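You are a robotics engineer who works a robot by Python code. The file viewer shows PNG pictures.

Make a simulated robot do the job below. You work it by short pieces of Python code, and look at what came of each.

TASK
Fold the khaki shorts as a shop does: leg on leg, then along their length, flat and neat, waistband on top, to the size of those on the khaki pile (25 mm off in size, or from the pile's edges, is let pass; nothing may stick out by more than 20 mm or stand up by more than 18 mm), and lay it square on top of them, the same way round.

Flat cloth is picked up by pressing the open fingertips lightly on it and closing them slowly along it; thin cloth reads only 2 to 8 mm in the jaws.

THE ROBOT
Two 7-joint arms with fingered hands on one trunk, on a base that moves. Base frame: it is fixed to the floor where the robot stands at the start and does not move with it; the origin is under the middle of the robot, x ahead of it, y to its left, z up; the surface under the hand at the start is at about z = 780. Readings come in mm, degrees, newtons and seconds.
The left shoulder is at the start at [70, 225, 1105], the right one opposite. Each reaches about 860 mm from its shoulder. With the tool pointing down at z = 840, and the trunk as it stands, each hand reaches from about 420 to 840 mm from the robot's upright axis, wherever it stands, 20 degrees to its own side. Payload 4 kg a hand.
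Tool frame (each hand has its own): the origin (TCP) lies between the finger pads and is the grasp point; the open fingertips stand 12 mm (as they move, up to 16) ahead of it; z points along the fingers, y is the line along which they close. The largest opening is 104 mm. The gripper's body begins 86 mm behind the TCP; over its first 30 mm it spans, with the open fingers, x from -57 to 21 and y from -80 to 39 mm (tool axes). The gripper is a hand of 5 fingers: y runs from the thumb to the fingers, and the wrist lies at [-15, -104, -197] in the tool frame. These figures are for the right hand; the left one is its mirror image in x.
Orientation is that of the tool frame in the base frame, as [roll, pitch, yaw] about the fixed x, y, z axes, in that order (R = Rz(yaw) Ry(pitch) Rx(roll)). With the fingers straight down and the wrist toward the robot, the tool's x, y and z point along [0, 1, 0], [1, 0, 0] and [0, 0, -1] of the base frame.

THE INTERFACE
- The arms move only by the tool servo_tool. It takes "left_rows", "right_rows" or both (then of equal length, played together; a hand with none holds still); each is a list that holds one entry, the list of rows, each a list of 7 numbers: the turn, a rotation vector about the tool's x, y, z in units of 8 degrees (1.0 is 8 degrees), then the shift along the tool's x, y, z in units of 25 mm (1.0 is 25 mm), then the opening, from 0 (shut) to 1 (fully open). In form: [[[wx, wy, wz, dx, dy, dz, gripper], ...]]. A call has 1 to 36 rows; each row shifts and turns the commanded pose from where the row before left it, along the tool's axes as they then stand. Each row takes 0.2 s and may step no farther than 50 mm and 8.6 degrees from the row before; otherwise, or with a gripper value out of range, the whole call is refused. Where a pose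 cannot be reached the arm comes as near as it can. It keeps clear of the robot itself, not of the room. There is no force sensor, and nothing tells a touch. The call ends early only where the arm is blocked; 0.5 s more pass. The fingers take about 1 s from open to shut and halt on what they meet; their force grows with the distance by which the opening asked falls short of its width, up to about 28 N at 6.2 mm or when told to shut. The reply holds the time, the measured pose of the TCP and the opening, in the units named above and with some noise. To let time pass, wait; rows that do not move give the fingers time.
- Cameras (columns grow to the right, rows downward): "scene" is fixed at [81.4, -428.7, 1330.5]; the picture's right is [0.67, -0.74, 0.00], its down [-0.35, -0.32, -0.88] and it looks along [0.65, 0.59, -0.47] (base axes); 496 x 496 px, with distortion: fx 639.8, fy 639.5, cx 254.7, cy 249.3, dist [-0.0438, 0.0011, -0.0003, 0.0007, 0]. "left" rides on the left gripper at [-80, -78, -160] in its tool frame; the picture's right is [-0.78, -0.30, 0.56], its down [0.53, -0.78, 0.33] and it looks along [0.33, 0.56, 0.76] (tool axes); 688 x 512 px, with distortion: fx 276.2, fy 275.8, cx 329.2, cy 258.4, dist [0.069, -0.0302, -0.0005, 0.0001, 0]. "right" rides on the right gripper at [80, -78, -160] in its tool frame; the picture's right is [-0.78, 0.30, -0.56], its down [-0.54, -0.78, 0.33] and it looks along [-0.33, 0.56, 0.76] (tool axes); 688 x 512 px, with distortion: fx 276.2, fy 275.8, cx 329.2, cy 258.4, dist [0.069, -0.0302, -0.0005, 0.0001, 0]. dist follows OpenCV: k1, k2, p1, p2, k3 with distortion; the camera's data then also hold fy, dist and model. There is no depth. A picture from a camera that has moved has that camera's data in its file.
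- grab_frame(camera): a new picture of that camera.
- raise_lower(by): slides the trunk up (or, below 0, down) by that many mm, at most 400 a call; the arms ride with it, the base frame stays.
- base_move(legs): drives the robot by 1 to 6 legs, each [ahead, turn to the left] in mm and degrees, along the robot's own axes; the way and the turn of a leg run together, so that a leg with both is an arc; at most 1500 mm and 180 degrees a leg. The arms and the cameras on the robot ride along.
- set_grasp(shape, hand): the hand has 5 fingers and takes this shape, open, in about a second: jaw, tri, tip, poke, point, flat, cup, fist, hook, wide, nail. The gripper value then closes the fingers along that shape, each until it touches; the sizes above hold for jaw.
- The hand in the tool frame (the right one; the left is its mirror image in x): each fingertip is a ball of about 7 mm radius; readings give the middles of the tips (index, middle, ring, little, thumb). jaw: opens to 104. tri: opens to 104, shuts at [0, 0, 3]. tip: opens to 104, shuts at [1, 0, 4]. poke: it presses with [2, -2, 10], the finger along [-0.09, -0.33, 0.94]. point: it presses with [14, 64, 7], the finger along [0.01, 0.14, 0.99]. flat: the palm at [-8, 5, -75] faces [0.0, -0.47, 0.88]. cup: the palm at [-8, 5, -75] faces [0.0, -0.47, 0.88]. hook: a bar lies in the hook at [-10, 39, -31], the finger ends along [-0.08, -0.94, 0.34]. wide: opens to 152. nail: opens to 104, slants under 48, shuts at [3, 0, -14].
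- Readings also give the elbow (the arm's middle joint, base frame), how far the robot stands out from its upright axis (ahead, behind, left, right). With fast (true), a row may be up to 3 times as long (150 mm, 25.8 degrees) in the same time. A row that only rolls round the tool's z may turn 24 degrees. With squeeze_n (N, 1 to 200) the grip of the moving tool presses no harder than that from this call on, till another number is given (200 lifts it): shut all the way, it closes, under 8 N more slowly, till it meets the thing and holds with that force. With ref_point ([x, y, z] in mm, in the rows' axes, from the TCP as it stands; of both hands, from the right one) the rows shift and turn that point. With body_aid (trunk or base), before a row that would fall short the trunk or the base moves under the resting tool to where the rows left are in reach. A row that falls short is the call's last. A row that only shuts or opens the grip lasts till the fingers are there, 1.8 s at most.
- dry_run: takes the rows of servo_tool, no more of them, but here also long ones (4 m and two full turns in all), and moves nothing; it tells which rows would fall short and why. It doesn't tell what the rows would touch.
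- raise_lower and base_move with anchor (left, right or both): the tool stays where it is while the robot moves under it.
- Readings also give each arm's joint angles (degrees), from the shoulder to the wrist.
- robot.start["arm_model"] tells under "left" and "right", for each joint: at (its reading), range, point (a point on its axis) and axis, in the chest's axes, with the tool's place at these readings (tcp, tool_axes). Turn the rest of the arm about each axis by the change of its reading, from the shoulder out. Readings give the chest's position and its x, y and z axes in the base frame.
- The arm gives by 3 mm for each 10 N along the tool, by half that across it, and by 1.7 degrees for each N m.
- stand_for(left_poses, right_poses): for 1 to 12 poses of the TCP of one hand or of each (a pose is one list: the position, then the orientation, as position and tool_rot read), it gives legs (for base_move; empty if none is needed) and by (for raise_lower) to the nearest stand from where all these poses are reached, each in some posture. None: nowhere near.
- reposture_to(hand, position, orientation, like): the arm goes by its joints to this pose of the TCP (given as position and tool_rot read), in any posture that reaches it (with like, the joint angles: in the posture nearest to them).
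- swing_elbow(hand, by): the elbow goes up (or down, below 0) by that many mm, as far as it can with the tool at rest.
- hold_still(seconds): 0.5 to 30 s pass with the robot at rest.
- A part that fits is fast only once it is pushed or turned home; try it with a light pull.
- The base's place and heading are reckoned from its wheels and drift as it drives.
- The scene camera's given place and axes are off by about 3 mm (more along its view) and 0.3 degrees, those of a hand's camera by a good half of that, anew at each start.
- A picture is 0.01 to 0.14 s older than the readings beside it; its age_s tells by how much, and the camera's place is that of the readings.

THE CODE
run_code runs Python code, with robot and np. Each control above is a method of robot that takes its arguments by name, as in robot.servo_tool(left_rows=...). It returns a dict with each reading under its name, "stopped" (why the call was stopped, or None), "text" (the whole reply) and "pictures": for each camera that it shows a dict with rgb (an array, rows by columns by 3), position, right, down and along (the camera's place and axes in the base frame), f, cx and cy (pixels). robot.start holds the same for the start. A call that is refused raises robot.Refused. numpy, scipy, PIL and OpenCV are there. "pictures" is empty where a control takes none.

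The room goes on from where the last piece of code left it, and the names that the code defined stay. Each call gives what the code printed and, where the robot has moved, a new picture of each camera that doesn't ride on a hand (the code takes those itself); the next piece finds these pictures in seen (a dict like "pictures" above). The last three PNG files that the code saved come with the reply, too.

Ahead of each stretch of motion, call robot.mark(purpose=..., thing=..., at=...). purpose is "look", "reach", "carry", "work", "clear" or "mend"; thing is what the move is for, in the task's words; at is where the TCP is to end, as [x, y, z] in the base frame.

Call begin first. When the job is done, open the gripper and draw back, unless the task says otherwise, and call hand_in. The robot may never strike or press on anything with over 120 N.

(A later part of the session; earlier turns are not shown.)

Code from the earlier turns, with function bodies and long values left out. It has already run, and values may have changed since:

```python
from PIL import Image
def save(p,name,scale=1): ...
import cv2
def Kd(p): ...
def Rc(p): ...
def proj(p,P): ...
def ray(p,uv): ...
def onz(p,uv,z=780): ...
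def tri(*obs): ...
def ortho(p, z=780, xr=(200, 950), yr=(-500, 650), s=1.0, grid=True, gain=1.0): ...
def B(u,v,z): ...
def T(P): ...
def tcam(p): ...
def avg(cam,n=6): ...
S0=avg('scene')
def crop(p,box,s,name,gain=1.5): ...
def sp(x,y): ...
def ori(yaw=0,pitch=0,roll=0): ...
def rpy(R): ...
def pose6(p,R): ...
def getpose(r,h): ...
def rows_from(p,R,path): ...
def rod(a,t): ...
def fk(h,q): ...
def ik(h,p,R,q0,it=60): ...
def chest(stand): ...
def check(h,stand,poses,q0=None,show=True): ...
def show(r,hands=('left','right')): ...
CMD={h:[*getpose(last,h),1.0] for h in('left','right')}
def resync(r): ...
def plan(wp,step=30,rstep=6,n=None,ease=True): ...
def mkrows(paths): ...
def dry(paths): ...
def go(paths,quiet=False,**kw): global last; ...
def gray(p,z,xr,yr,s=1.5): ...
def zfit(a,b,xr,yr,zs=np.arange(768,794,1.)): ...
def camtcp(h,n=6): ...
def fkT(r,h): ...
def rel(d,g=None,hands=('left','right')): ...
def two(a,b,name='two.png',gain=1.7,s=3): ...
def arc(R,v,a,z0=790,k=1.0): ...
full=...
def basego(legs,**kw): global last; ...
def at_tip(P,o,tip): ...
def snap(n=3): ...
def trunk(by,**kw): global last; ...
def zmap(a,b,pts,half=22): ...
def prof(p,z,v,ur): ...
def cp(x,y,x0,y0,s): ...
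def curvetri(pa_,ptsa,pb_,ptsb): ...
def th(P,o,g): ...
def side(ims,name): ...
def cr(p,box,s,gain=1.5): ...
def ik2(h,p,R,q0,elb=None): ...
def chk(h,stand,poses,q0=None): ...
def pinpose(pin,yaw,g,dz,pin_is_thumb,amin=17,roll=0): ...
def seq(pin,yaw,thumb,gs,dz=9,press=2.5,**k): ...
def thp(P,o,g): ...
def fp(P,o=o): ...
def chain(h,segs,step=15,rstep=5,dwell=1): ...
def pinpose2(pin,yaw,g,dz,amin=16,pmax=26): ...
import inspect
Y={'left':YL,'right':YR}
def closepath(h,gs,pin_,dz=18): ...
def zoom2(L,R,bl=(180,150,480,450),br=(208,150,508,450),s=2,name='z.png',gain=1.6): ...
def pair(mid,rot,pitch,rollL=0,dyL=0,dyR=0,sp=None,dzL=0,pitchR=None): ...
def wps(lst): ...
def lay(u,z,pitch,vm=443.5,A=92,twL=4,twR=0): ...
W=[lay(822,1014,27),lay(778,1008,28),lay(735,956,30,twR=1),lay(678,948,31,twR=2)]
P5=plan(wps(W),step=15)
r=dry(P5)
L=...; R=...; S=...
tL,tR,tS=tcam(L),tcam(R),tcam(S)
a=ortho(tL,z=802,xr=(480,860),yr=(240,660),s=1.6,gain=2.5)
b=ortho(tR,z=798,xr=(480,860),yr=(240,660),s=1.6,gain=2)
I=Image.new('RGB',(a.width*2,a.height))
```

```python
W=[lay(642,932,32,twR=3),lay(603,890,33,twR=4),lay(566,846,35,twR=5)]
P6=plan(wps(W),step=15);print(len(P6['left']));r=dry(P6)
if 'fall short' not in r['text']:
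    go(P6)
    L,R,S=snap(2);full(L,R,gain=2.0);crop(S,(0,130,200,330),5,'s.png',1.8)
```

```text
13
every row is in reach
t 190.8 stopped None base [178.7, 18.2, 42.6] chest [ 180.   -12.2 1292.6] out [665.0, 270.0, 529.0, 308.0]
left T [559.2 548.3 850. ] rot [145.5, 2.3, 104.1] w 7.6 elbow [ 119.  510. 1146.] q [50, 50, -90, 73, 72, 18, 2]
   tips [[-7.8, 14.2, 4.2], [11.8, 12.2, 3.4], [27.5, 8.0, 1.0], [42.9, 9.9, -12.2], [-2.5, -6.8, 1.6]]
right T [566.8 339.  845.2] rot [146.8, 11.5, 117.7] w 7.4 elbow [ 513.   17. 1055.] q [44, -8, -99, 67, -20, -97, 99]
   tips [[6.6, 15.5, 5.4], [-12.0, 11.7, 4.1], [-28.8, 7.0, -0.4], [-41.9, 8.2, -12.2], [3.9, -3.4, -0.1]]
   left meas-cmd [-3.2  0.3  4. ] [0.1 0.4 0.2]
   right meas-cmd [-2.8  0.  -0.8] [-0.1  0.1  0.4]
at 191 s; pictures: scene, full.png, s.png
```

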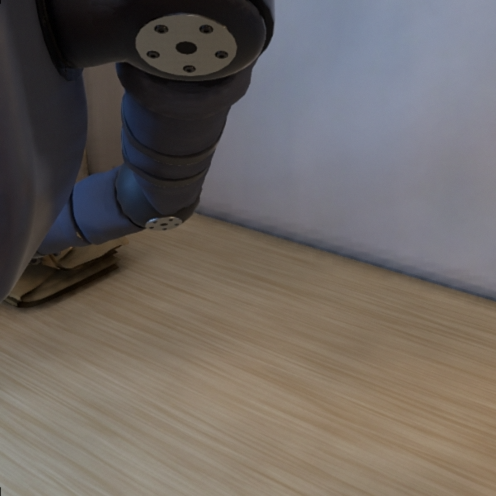

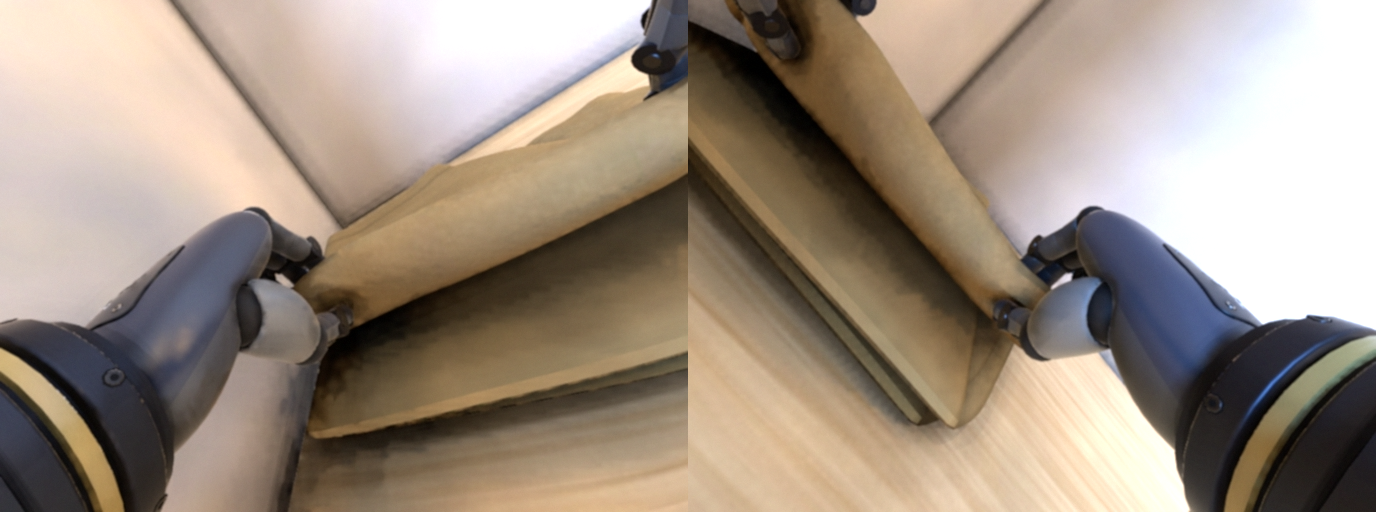

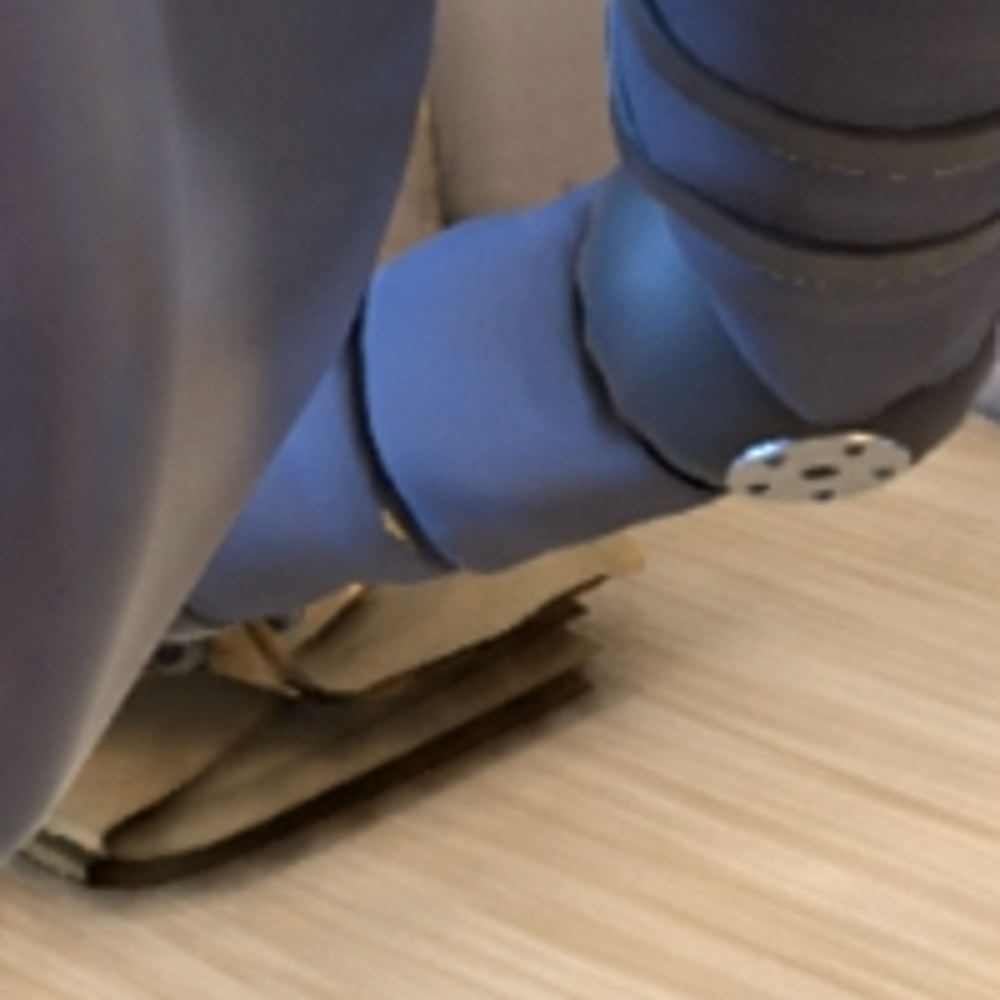

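```python
tL,tR,tS=tcam(L),tcam(R),tcam(S)
a=ortho(tL,z=801,xr=(440,860),yr=(240,660),s=1.6,gain=2.2)
b=ortho(tR,z=801,xr=(440,860),yr=(240,660),s=1.6,gain=2)
I=Image.new('RGB',(a.width*2,a.height));I.paste(a,(0,0));I.paste(b,(a.width,0));I.save('o.png')
crop(L,(290,60,688,460),3,'z.png',2.0)
print(tL['position'],tR['position'])
for z in (810,815,820,830): print(z,onz(tL,[(328,240),(438,164),(530,143),(610,93)],z).round().tolist())
```

```text
[413.57312887 455.47011656 940.8       ] [391.12801912 380.14085897 917.8       ]
810 [[834.0, 636.0, 810.0], [868.0, 434.0, 810.0], [752.0, 358.0, 810.0], [760.0, 287.0, 810.0]]
815 [[818.0, 630.0, 815.0], [851.0, 434.0, 815.0], [739.0, 362.0, 815.0], [747.0, 293.0, 815.0]]
820 [[802.0, 623.0, 820.0], [833.0, 435.0, 820.0], [726.0, 366.0, 820.0], [734.0, 299.0, 820.0]]
830 [[770.0, 609.0, 830.0], [799.0, 437.0, 830.0], [700.0, 373.0, 830.0], [707.0, 312.0, 830.0]]
at 191 s; pictures: o.png, z.png
```

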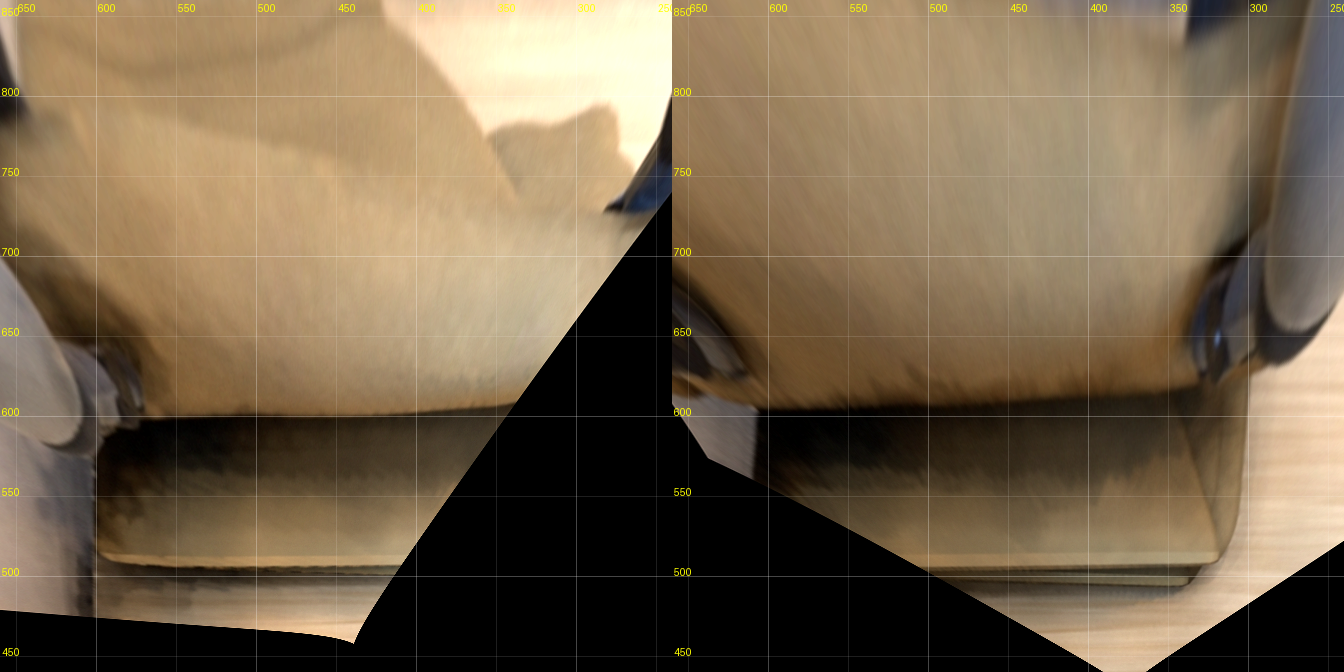

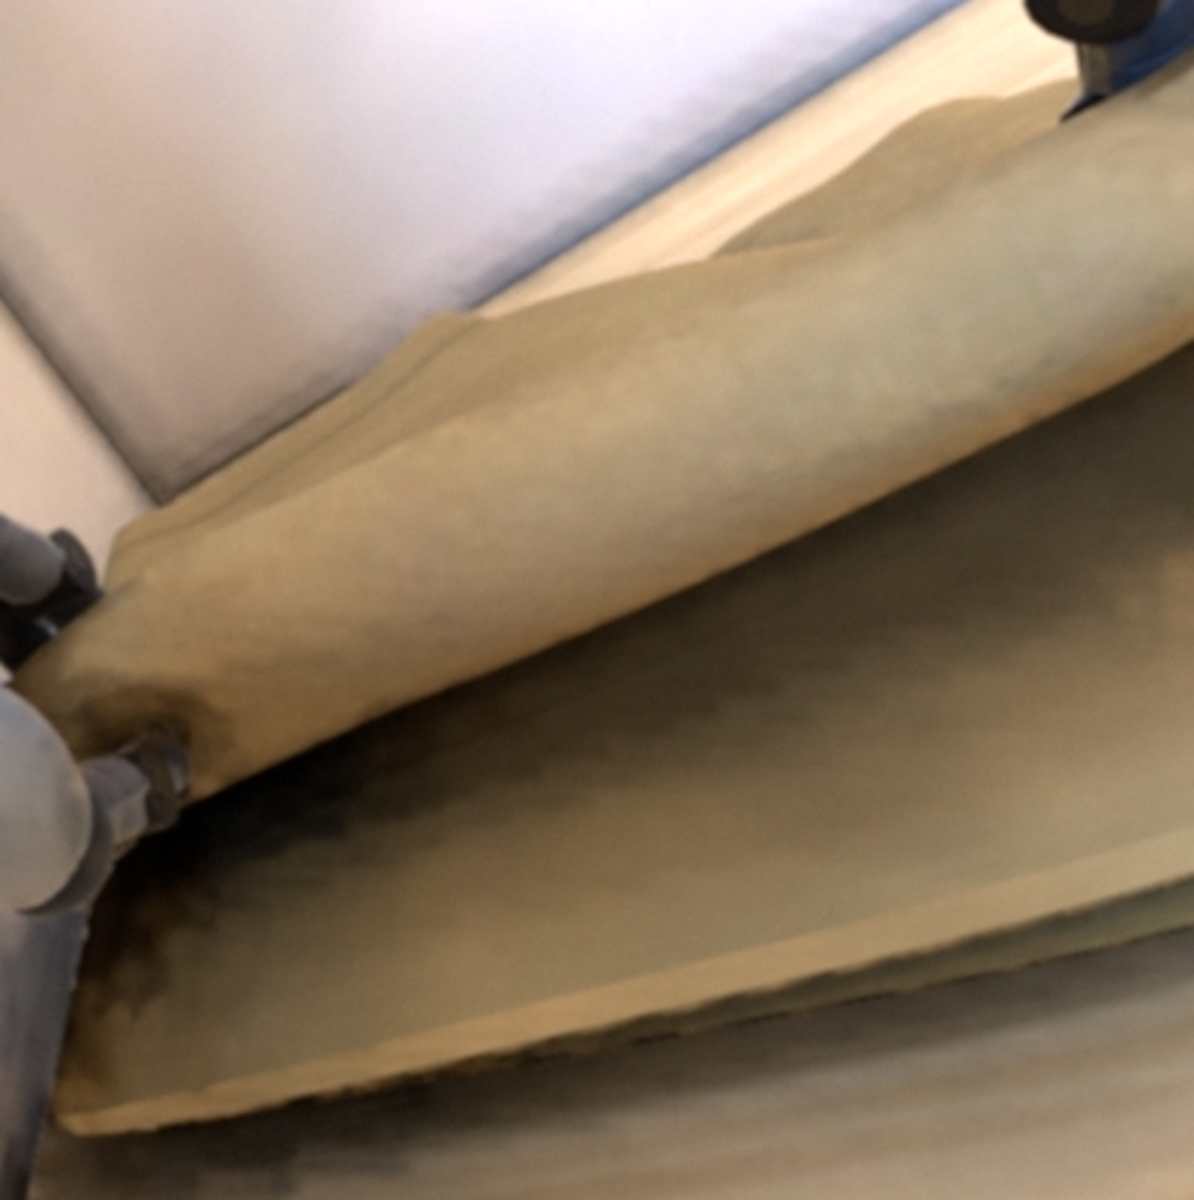

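```python
W=[lay(552,836,35,vm=443,A=90.3,twR=6,twL=5),lay(541,823,35,vm=442,A=88.8,twR=7,twL=6)]
P7=plan(wps(W),step=7);print(len(P7['left']));r=dry(P7)
if 'fall short' not in r['text']:
    go(P7)
    L,R,S=snap(2);full(L,R,gain=2.0);crop(S,(0,200,150,330),6,'s.png',1.8);crop(L,(290,60,688,460),3,'z.png',2.0)
    tL,tR,tS=tcam(L),tcam(R),tcam(S)
```

```text
7
every row is in reach
t 192.6 stopped None base [178.7, 18.2, 42.6] chest [ 179.2  -14.  1291.3] out [649.0, 270.0, 530.0, 308.0]
left T [539.6 546.8 829.6] rot [145.1, 3.3, 102.9] w 6.9 elbow [ 119.  509. 1141.] q [49, 50, -95, 70, 66, 24, 9]
   tips [[-5.2, 13.9, 4.3], [11.8, 12.2, 3.4], [27.7, 8.9, 1.0], [42.8, 8.2, -11.8], [-1.1, -6.4, 0.4]]
right T [538.  337.4 825.8] rot [146.2, 12.4, 116.4] w 7.5 elbow [ 482.   32. 1045.] q [40, -12, -100, 60, -22, -98, 100]
   tips [[5.6, 17.4, 5.2], [-12.0, 11.7, 4.1], [-28.8, 7.0, -0.4], [-41.9, 8.2, -12.2], [4.7, -4.4, 0.9]]
   left meas-cmd [-3.6  0.3  6.6] [ 0.3 -0.   0.5]
   right meas-cmd [-0.8 -0.   2.8] [ 0.4 -0.8  0.8]
at 193 s; pictures: scene, full.png, s.png, z.png
```

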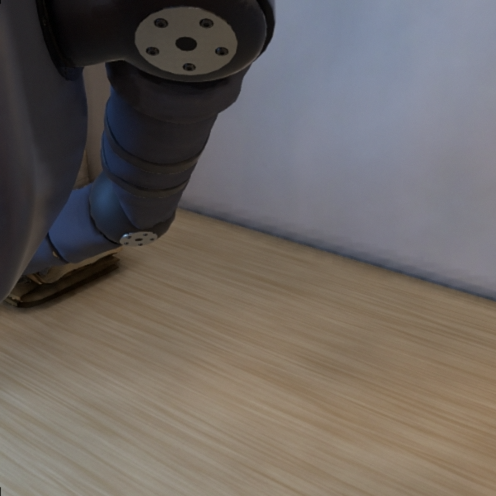

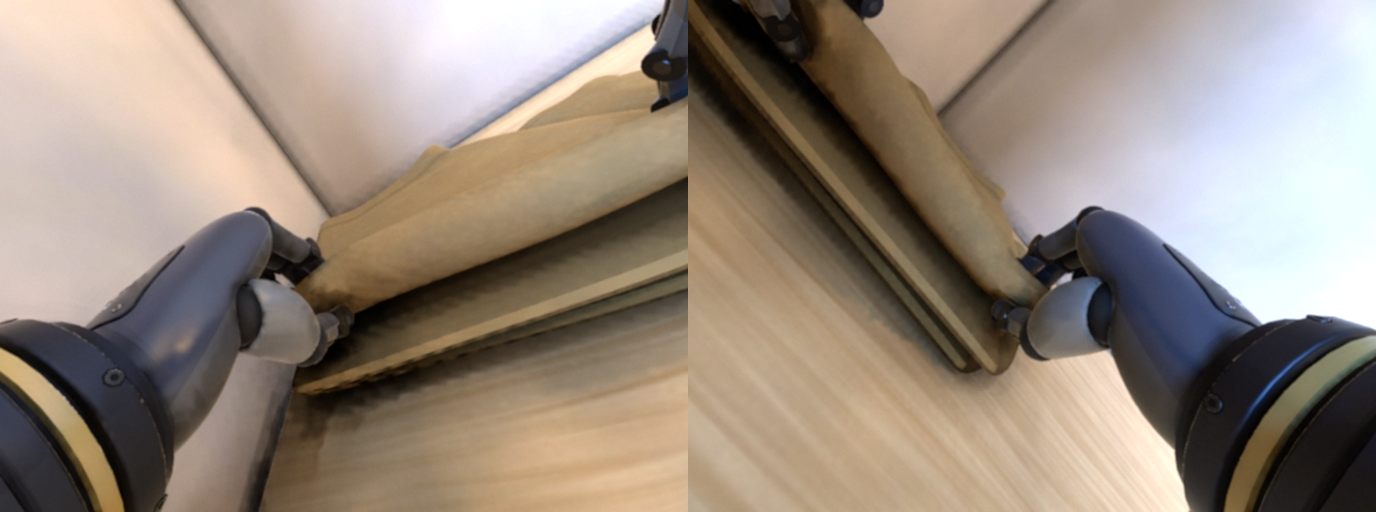

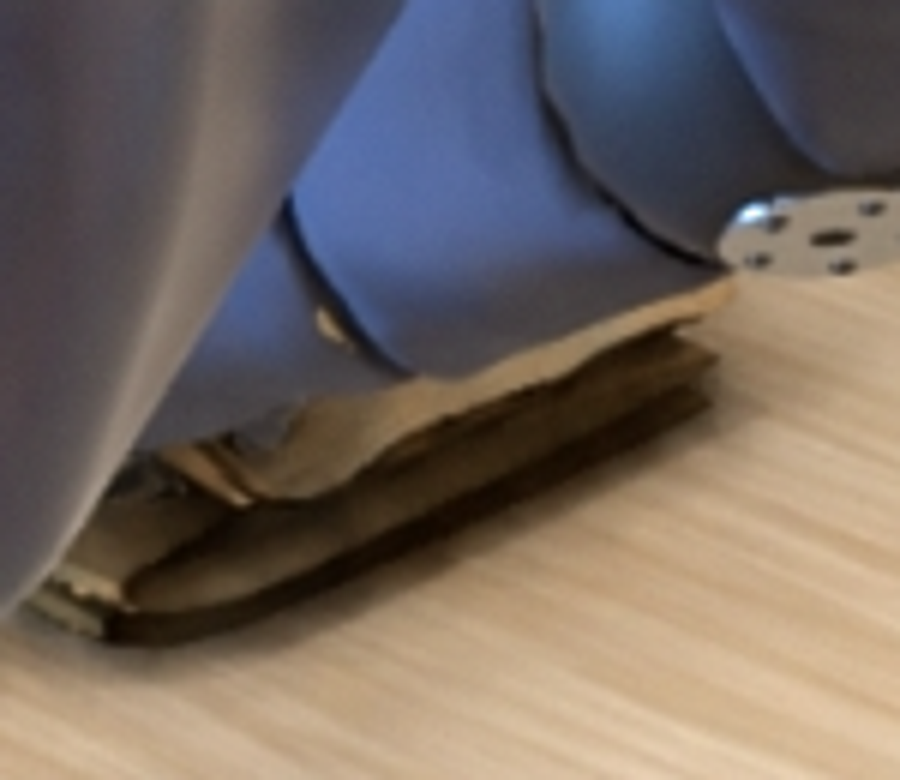

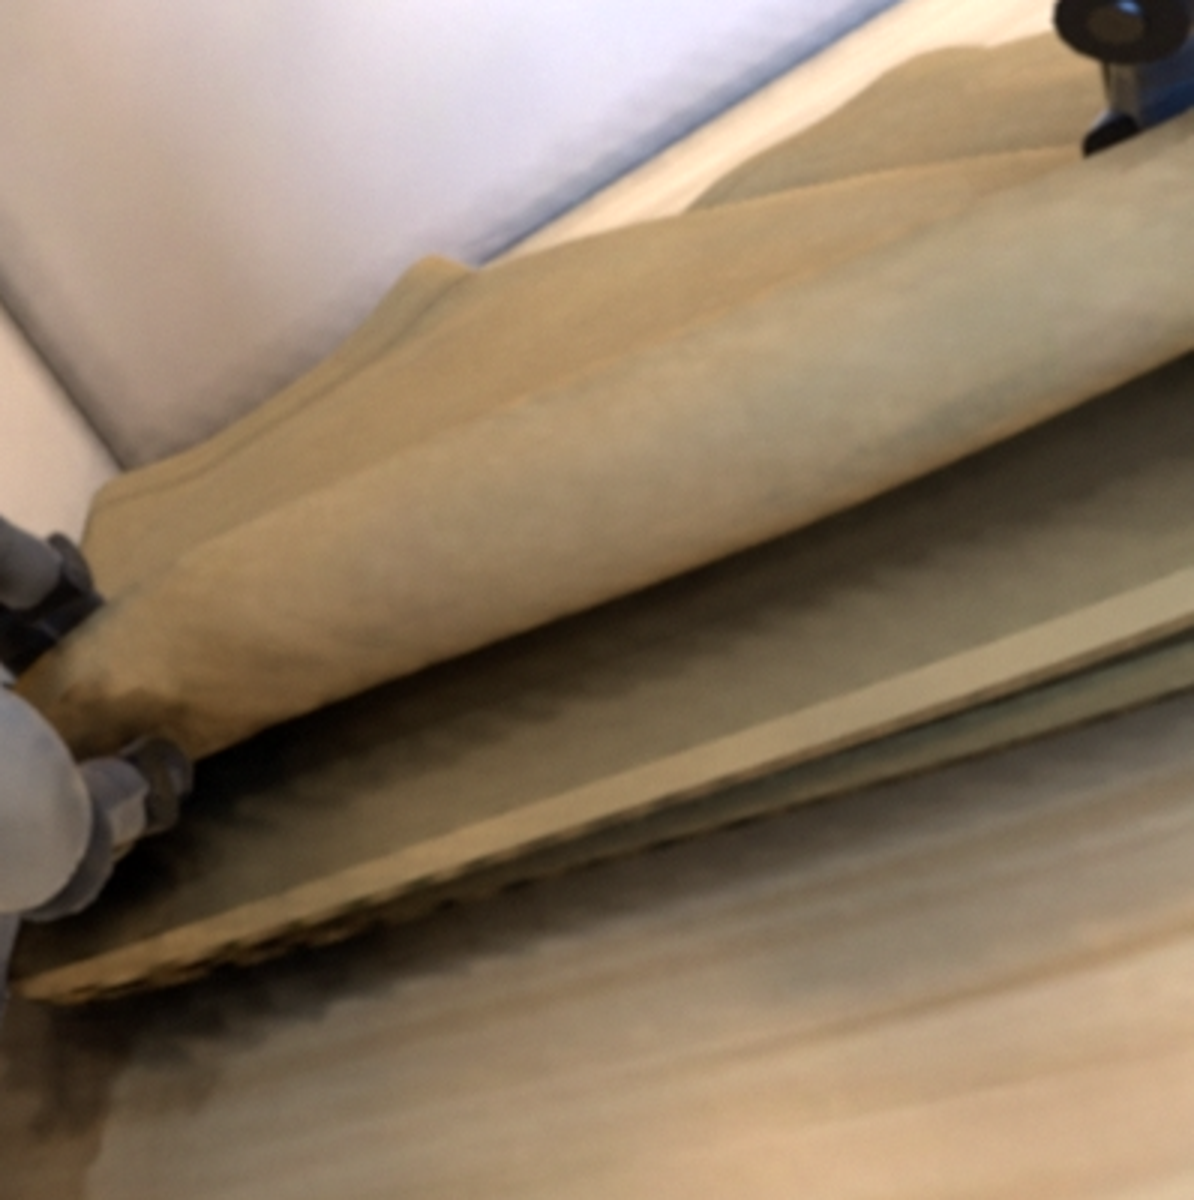

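```python
crop(R,(170,30,400,300),4,'z.png',2.0)
print('waist right',tri((tL,(290+428/3,60+257/3)),(tR,(315,192))))
for z in (815,820,825,830,835): print(z,onz(tL,[(290+100/3,60+487/3),(290+83/3,60+545/3),(290+428/3,60+257/3)],z).round().tolist())
print('hem corner',onz(tS,(735/6,200+290/6),815).round(),onz(tS,(735/6,200+290/6),825).round())
print('pile fold',onz(tL,[(310,392),(500,327),(680,262)],801).round().tolist(),onz(tR,[(308,372),(150,190),(20,30)],801).round().tolist())
```

```text
waist right (array([749.1, 428.8, 841.9]), [1.5, 1.5])
815 [[845.0, 626.0, 815.0], [758.0, 620.0, 815.0], [882.0, 417.0, 815.0]]
820 [[823.0, 618.0, 820.0], [740.0, 612.0, 820.0], [858.0, 419.0, 820.0]]
825 [[802.0, 610.0, 825.0], [723.0, 604.0, 825.0], [835.0, 421.0, 825.0]]
830 [[780.0, 602.0, 830.0], [705.0, 597.0, 830.0], [812.0, 423.0, 830.0]]
835 [[758.0, 594.0, 835.0], [688.0, 589.0, 835.0], [788.0, 425.0, 835.0]]
hem corner [[693. 283. 815.]] [[680. 269. 825.]]
pile fold [[507.0, 580.0, 801.0], [507.0, 460.0, 801.0], [508.0, 391.0, 801.0]] [[514.0, 318.0, 801.0], [511.0, 460.0, 801.0], [513.0, 566.0, 801.0]]
at 193 s; pictures: z.png
```

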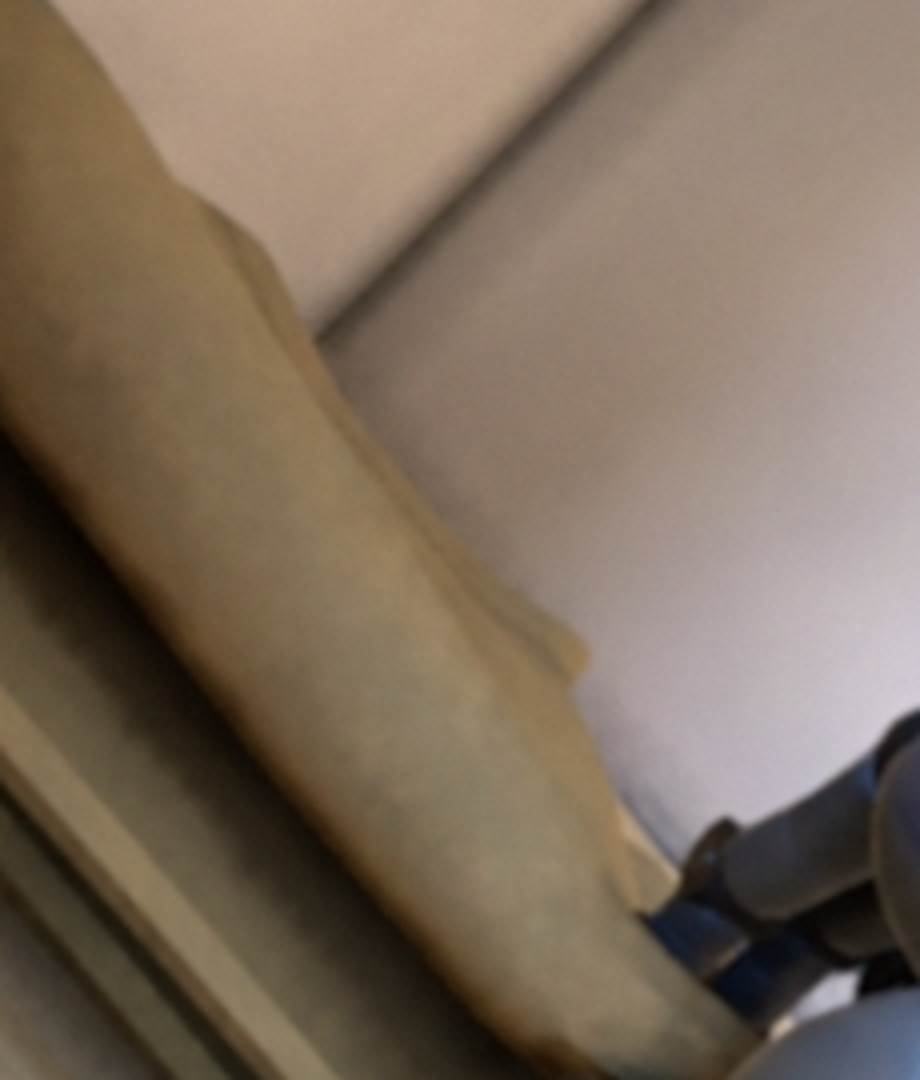

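```python
robot.mark(purpose='clear',thing='folded khaki shorts on the pile',at=[float(x) for x in B(545,540,920)])
th0={h:T(CMD[h][0]+CMD[h][1]@np.array([0,-7,3.])) for h in Y};print(th0)
def thumbpose(h,du,dz,pitch,g,dv=0):
    Rr=lay(541,823,pitch,vm=442,A=88.8,twR=7,twL=6)[h][1]
    P=B(*(th0[h]+[du,dv,dz]))-Rr@np.array([0,-(52*g+7),3.])
    return (tuple(T(P)),Rr,g)
pp={}
for h in Y:
    pp[h]=[]
    for du,dz,pt,g,dv in [(0,1,35,.08,0),(-1,1,35,.17,0),(-4,1,35,.27,0),(-10,0,34,.37,0),(-18,0,33,.47,0),(-28,0,32,.56,0),(-39,0,30,.63,0),(-48,3,28,.68,0),(-53,14,26,.7,-1),(-53,34,23,.7,-3),(-48,58,20,.7,-6),(-42,78,17,.7,-8),(-38,90,15,.7,-10)]:
        P,Rr,g=thumbpose(h,du,dz,pt,g,dv if h=='left' else -dv*0.5);pp[h].append((B(*P),Rr,g))
r=dry(pp)
if 'fall short' not in r['text']:
    go(pp)
    L,R,S=snap(3);full(L,R,gain=2.0);crop(S,(0,170,150,330),6,'s.png',1.8)
    tL,tR,tS=tcam(L),tcam(R),tcam(S)
```

```text
{'left': array([539.19550743, 545.83734123, 816.55175909]), 'right': array([535.17126695, 334.89736678, 816.82780584])}
every row is in reach
t 196.4 stopped None base [178.6, 18.2, 42.6] chest [ 178.8  -12.6 1291.5] out [673.0, 270.0, 566.0, 308.0]
left T [538.  540.2 926.5] rot [165.1, 1.3, 103.6] w 72.1 elbow [  85.  517. 1164.] q [47, 57, -67, 91, 63, -26, 7]
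   tips [[-6.1, 42.7, 3.6], [11.5, 43.4, 3.6], [27.5, 44.0, 0.4], [42.9, 45.1, -13.2], [-0.1, -45.2, 2.5]]
right T [532.9 355.6 917.4] rot [166.0, 5.7, 119.3] w 71.2 elbow [ 535.   28. 1078.] q [49, -7, -84, 82, -3, -103, 89]
   tips [[5.6, 42.5, 4.7], [-11.1, 43.0, 3.6], [-28.1, 43.5, 0.1], [-42.3, 45.5, -12.5], [-0.9, -44.6, 2.8]]
   left meas-cmd [-4.2  0.5  5.9] [0.3 0.  0.3]
   right meas-cmd [-2.7  0.  -2.7] [-0.  -0.1  0.5]
at 196 s; pictures: scene, full.png, s.png
```

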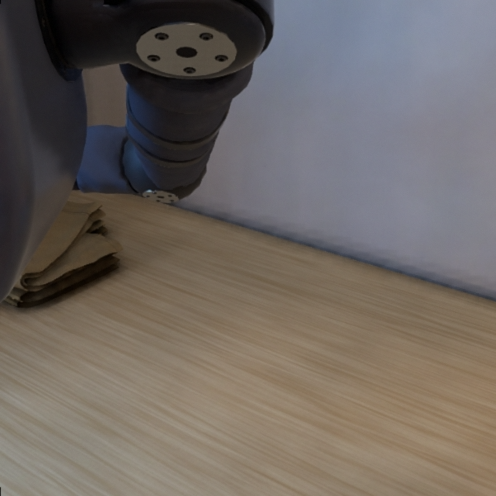

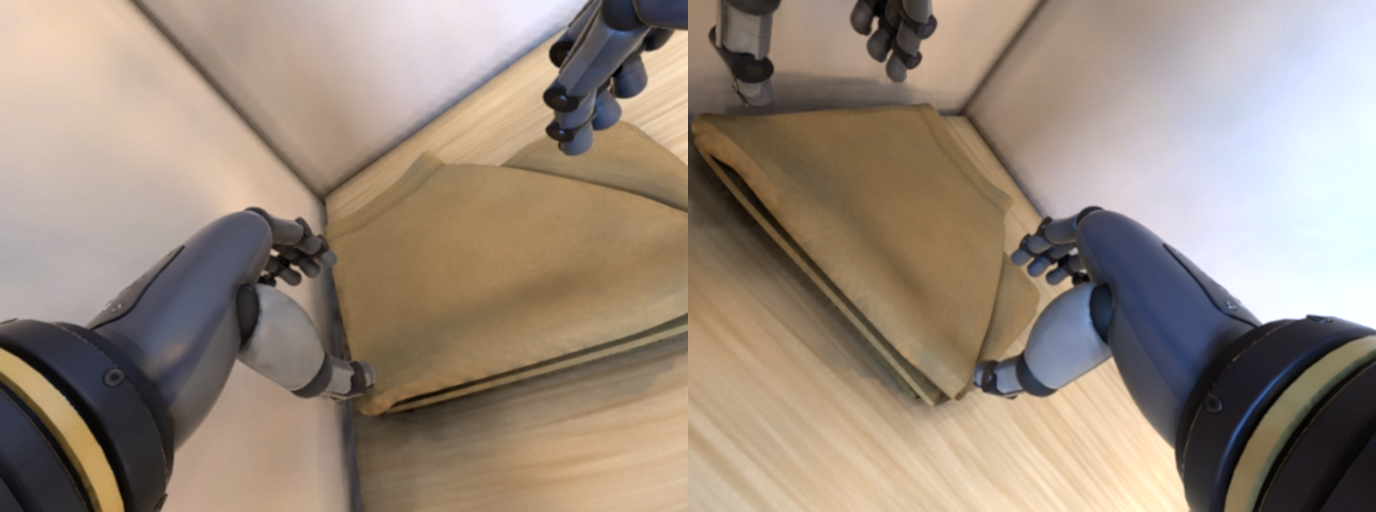

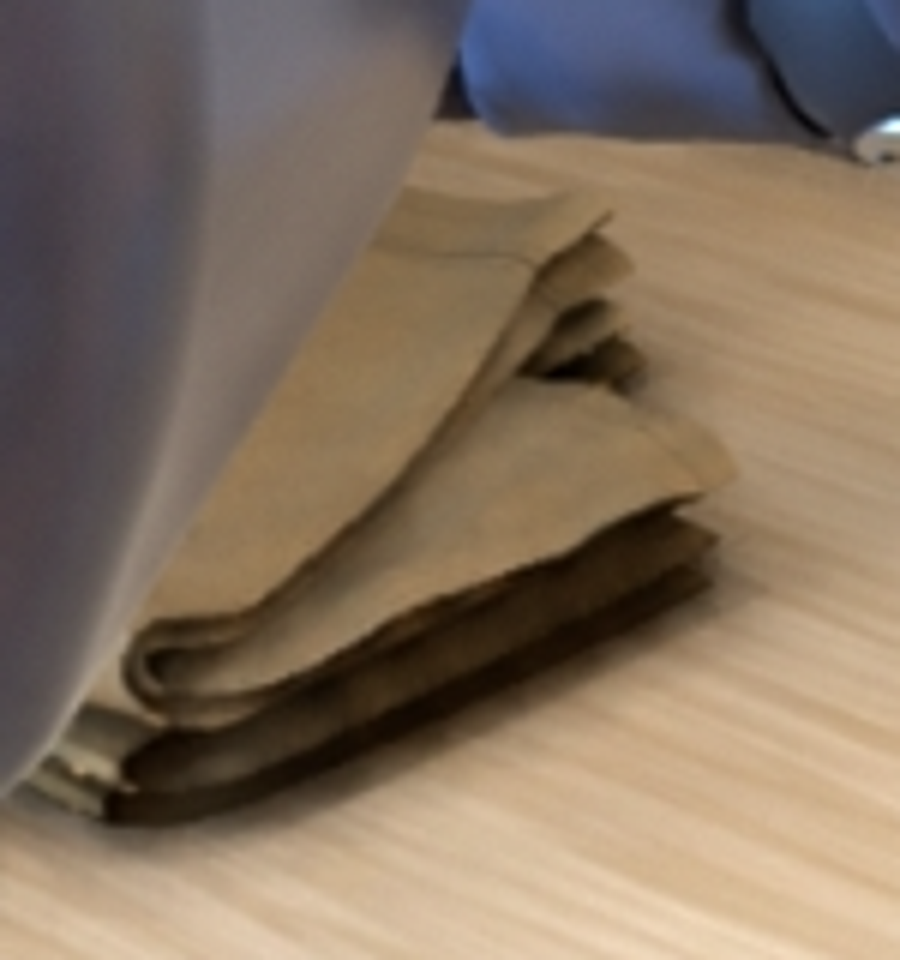

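```python
L,R,S=snap(8);tL,tR,tS=tcam(L),tcam(R),tcam(S)
LA,RA,SA=L,R,S
def orth2(tL,tR,z,name='o.png',g=2.0):
    a=ortho(tL,z=z,xr=(460,820),yr=(250,650),s=1.7,gain=g)
    b=ortho(tR,z=z,xr=(460,820),yr=(250,650),s=1.7,gain=g)
    I=Image.new('RGB',(a.width*2,a.height));I.paste(a,(0,0));I.paste(b,(a.width,0));I.save(name)
orth2(tL,tR,828)
crop(L,(300,100,688,430),3,'zl.png',2.2);crop(R,(0,80,370,420),3,'zr.png',2.2)
print(tL['position'],tR['position'])
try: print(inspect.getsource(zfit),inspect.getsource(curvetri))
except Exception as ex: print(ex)
```

```text
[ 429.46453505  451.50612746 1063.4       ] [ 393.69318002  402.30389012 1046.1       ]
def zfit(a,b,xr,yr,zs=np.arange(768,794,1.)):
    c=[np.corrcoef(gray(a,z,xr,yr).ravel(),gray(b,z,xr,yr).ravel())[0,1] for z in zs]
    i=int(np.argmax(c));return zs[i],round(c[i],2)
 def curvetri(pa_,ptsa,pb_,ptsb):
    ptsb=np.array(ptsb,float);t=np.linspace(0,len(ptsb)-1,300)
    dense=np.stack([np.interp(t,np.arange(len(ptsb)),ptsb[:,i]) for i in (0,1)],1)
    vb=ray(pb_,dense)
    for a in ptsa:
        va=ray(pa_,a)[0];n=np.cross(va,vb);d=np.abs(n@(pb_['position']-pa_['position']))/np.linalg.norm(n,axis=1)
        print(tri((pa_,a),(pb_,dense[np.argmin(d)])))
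at 196 s; pictures: o.png, zl.png, zr.png
```

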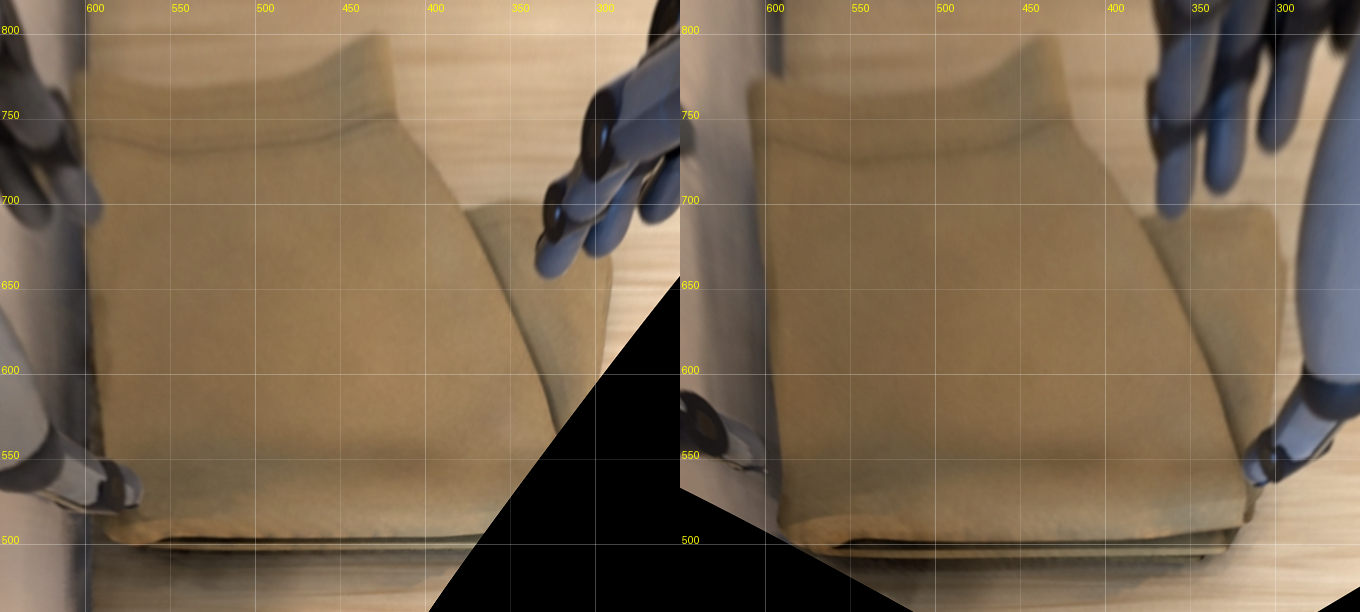

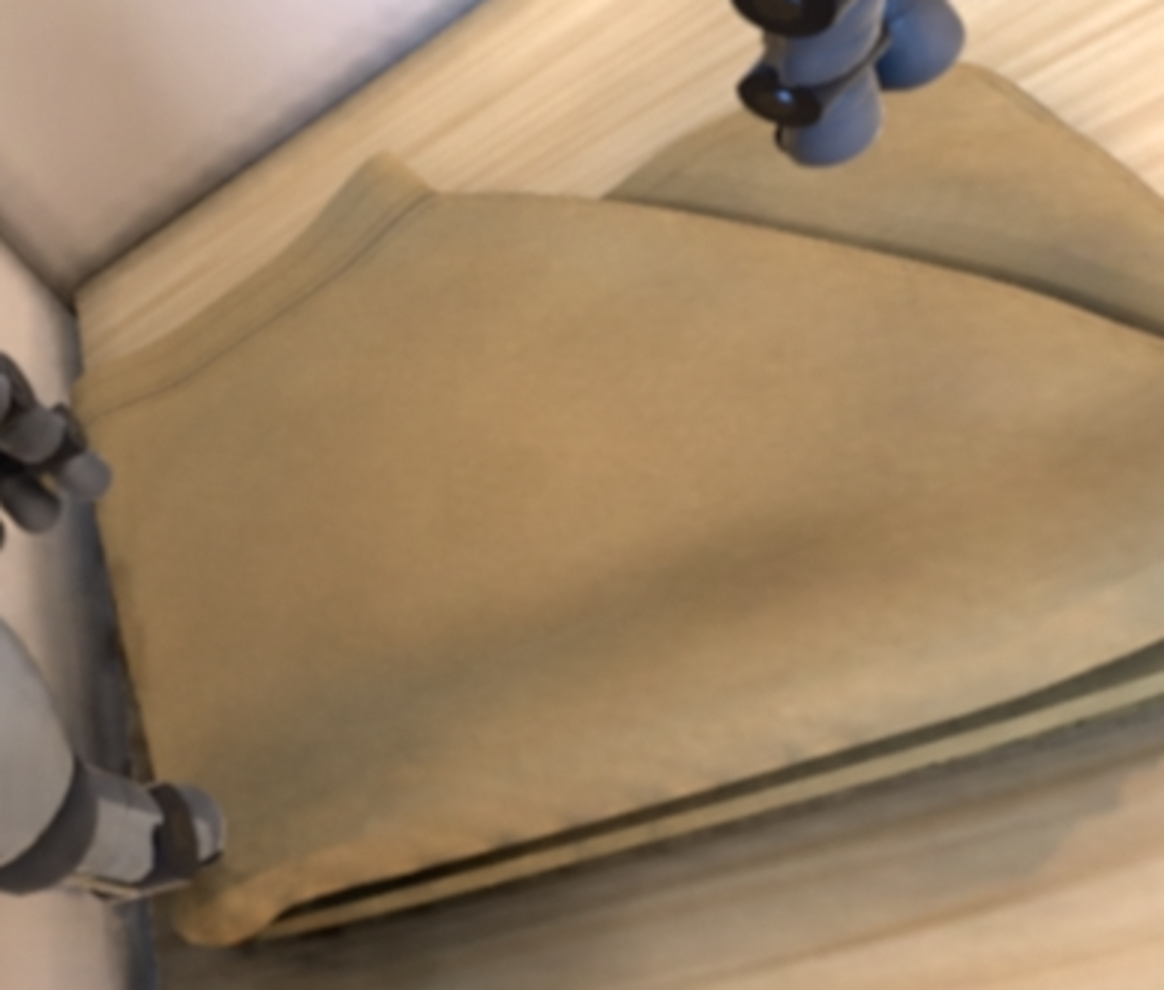

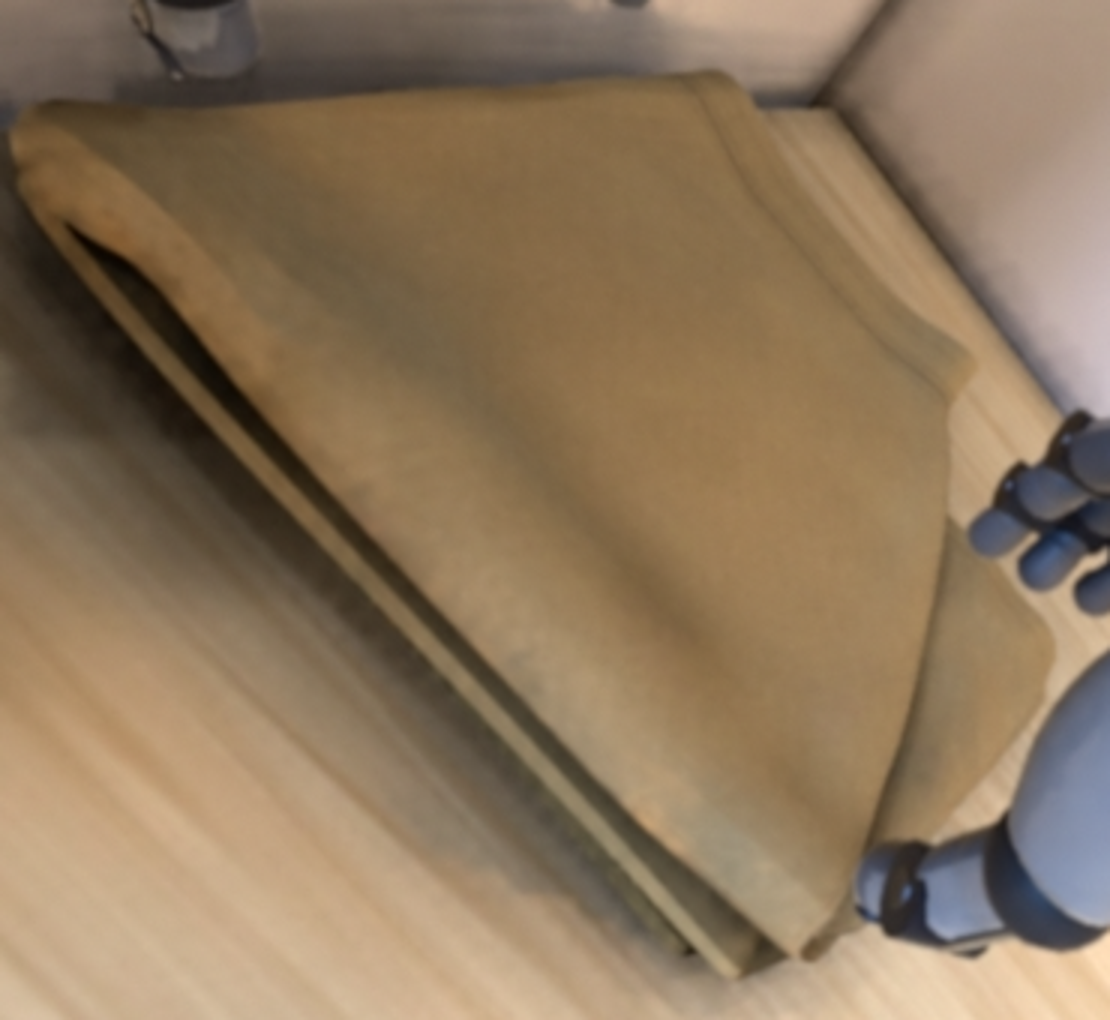

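```python
print('waist corner',tri((tL,(428.3,150.7)),(tR,(324,199)),(tS,(597/6,170+190/6))))
print('stitch end',tri((tL,(300+437/3,100+194/3)),(tR,(948/3,80+402/3)),(tS,(535/6,170+266/6))))
# outer seam of top layer : scene curve against L curve
segL=[(300+x/3,100+y/3) for x,y in [(437,194),(520,194),(610,198),(720,216),(850,243),(1000,280),(1160,335)]]
segR=[(x/3,80+y/3) for x,y in [(948,402),(947,470),(945,530),(930,620),(912,700),(890,780),(862,860),(835,915),(805,955)]]
ptsS=[(x/6,170+y/6) for x,y in [(500,320),(450,400),(400,472),(350,520),(300,565),(250,605),(200,618),(160,620),(130,645)]]
curvetri(tS,ptsS,tR,segR)
print('hem corner',tri((tR,(1050/3,80+635/3)),(tS,(738/6,170+470/6))))
for (u,v) in [(530,560),(530,500),(530,440),(540,390),(580,540),(580,460),(580,400),(640,560),(640,480),(640,420),(700,560),(700,480),(745,560),(745,500)]:
    print(u,v,zfit(tL,tR,(u-18,u+18),(v-22,v+22),zs=np.arange(805,860,1.)))
```

```text
waist corner (array([782.7, 427.5, 835.4]), [4.1, 4.6, 2.0])
stitch end (array([747. , 418. , 826.9]), [2.3, 3.3, 3.7])
(array([706. , 390.5, 828.2]), [0.1, 0.1])
(array([662. , 364.3, 827.5]), [0.1, 0.1])
(array([626.7, 346.2, 825.4]), [0.1, 0.1])
(array([599. , 335.1, 826.2]), [0.0, 0.0])
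(array([574.1, 326.2, 826.7]), [0.1, 0.1])
(array([552. , 319.9, 827.1]), [0.1, 0.1])
(array([535.5, 318.7, 831.6]), [0.0, 0.0])
(array([524.1, 319.2, 836.3]), [0.0, 0.0])
(array([513.9, 318.7, 834.3]), [0.1, 0.1])
hem corner (array([713.3, 299.5, 808.1]), [6.5, 6.5])
530 560 (np.float64(805.0), np.float64(nan))
530 500 (np.float64(805.0), np.float64(nan))
530 440 (np.float64(852.0), np.float64(0.14))
540 390 (np.float64(814.0), np.float64(0.69))
580 540 (np.float64(814.0), np.float64(0.05))
580 460 (np.float64(809.0), np.float64(0.6))
580 400 (np.float64(809.0), np.float64(0.79))
640 560 (np.float64(856.0), np.float64(-0.15))
640 480 (np.float64(838.0), np.float64(0.9))
640 420 (np.float64(832.0), np.float64(0.68))
700 560 (np.float64(808.0), np.float64(0.2))
700 480 (np.float64(831.0), np.float64(0.86))
745 560 (np.float64(834.0), np.float64(0.46))
745 500 (np.float64(815.0), np.float64(0.73))
at 196 s; pictures: none, as the robot has not moved
```

```python
from scipy import ndimage as ndi
def og(p,z,xr,yr,s=1.0):
    H=int((xr[1]-xr[0])*s);W=int((yr[1]-yr[0])*s)
    xs=xr[1]-(np.arange(H)+.5)/s;ys=yr[1]-(np.arange(W)+.5)/s
    X,Y_=np.meshgrid(xs,ys,indexing='ij')
    uv=proj(p,np.stack([X.ravel(),Y_.ravel(),np.full(X.size,z)],1)).astype(np.float32)
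    g=np.log(np.asarray(p['rgb'],np.float32).mean(2)+3)
    return cv2.remap(g,uv[:,0].reshape(H,W),uv[:,1].reshape(H,W),cv2.INTER_LINEAR)
def hp(a,s1=1.2,s2=5): return ndi.gaussian_filter(a,s1)-ndi.gaussian_filter(a,s2)
def sweep(a,b,zs,xr=(480,800),yr=(280,630),w=10,s1=1.2,s2=5):
    C=[]
    for z in zs:
        A=np.clip(hp(og(a,z,xr,yr),s1,s2),-.02,.02);Bb=np.clip(hp(og(b,z,xr,yr),s1,s2),-.02,.02)
        f=lambda x:ndi.gaussian_filter(x,w)
        C.append(f(A*Bb)/np.sqrt(f(A*A)*f(Bb*Bb)+1e-14))
    return np.array(C)
zs=np.arange(770,865,1.5);C=sweep(tL,tR,zs)
Z=zs[C.argmax(0)];Cm=C.max(0)
for u in range(770,500,-20):
    print(u,' '.join('%3d(%d)'%(Z[800-u,630-v],Cm[800-u,630-v]*10) for v in range(590,300,-25)))
A=hp(og(tL,826,(480,800),(280,630)));Bb=hp(og(tR,826,(480,800),(280,630)))
Image.fromarray(np.clip(128+np.concatenate([A,Bb],1)*9000,0,255).astype(np.uint8)).resize((1400,640)).save('hp.png')
```

```text
770 801(8) 803(7) 812(7) 815(7) 815(7) 821(7) 833(6) 842(4) 860(3) 812(2) 810(1) 783(3)
750 810(7) 807(8) 812(8) 812(7) 813(7) 816(7) 824(7) 846(5) 819(2) 822(2) 818(1) 770(2)
730 824(5) 815(6) 816(7) 818(5) 819(5) 821(5) 825(5) 851(6) 773(2) 864(1) 806(0) 843(4)
710 833(2) 830(2) 821(5) 822(3) 825(2) 828(2) 828(3) 857(5) 834(2) 816(0) 801(0) 848(2)
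690 813(3) 842(3) 827(2) 827(3) 828(4) 836(2) 831(2) 864(4) 849(3) 770(1) 812(2) 857(2)
670 831(7) 849(5) 827(2) 828(3) 833(4) 834(2) 834(3) 833(4) 864(4) 861(3) 822(3) 864(3)
650 821(6) 833(4) 830(3) 830(3) 834(3) 833(2) 836(3) 828(4) 840(5) 849(4) 833(4) 813(3)
630 827(7) 836(6) 830(3) 831(3) 827(3) 828(2) 830(2) 833(3) 857(6) 855(6) 840(5) 828(4)
610 831(8) 839(7) 831(3) 833(3) 830(2) 833(4) 831(4) 782(4) 864(6) 863(8) 849(6) 845(3)
590 836(6) 840(8) 830(4) 833(4) 828(4) 833(5) 830(5) 791(4) 833(3) 864(9) 855(7) 782(2)
570 836(6) 840(7) 830(5) 834(3) 834(6) 833(6) 827(7) 822(7) 834(5) 864(7) 860(5) 806(2)
550 840(4) 846(5) 831(5) 774(3) 834(6) 833(7) 831(8) 833(8) 834(7) 864(5) 770(3) 825(1)
530 854(2) 857(4) 837(6) 801(5) 807(7) 807(7) 840(8) 842(8) 840(6) 804(5) 780(2) 770(0)
510 807(1) 834(4) 806(5) 810(7) 807(7) 807(7) 812(7) 812(7) 815(6) 815(3) 791(1) 773(0)
at 196 s; pictures: hp.png
```

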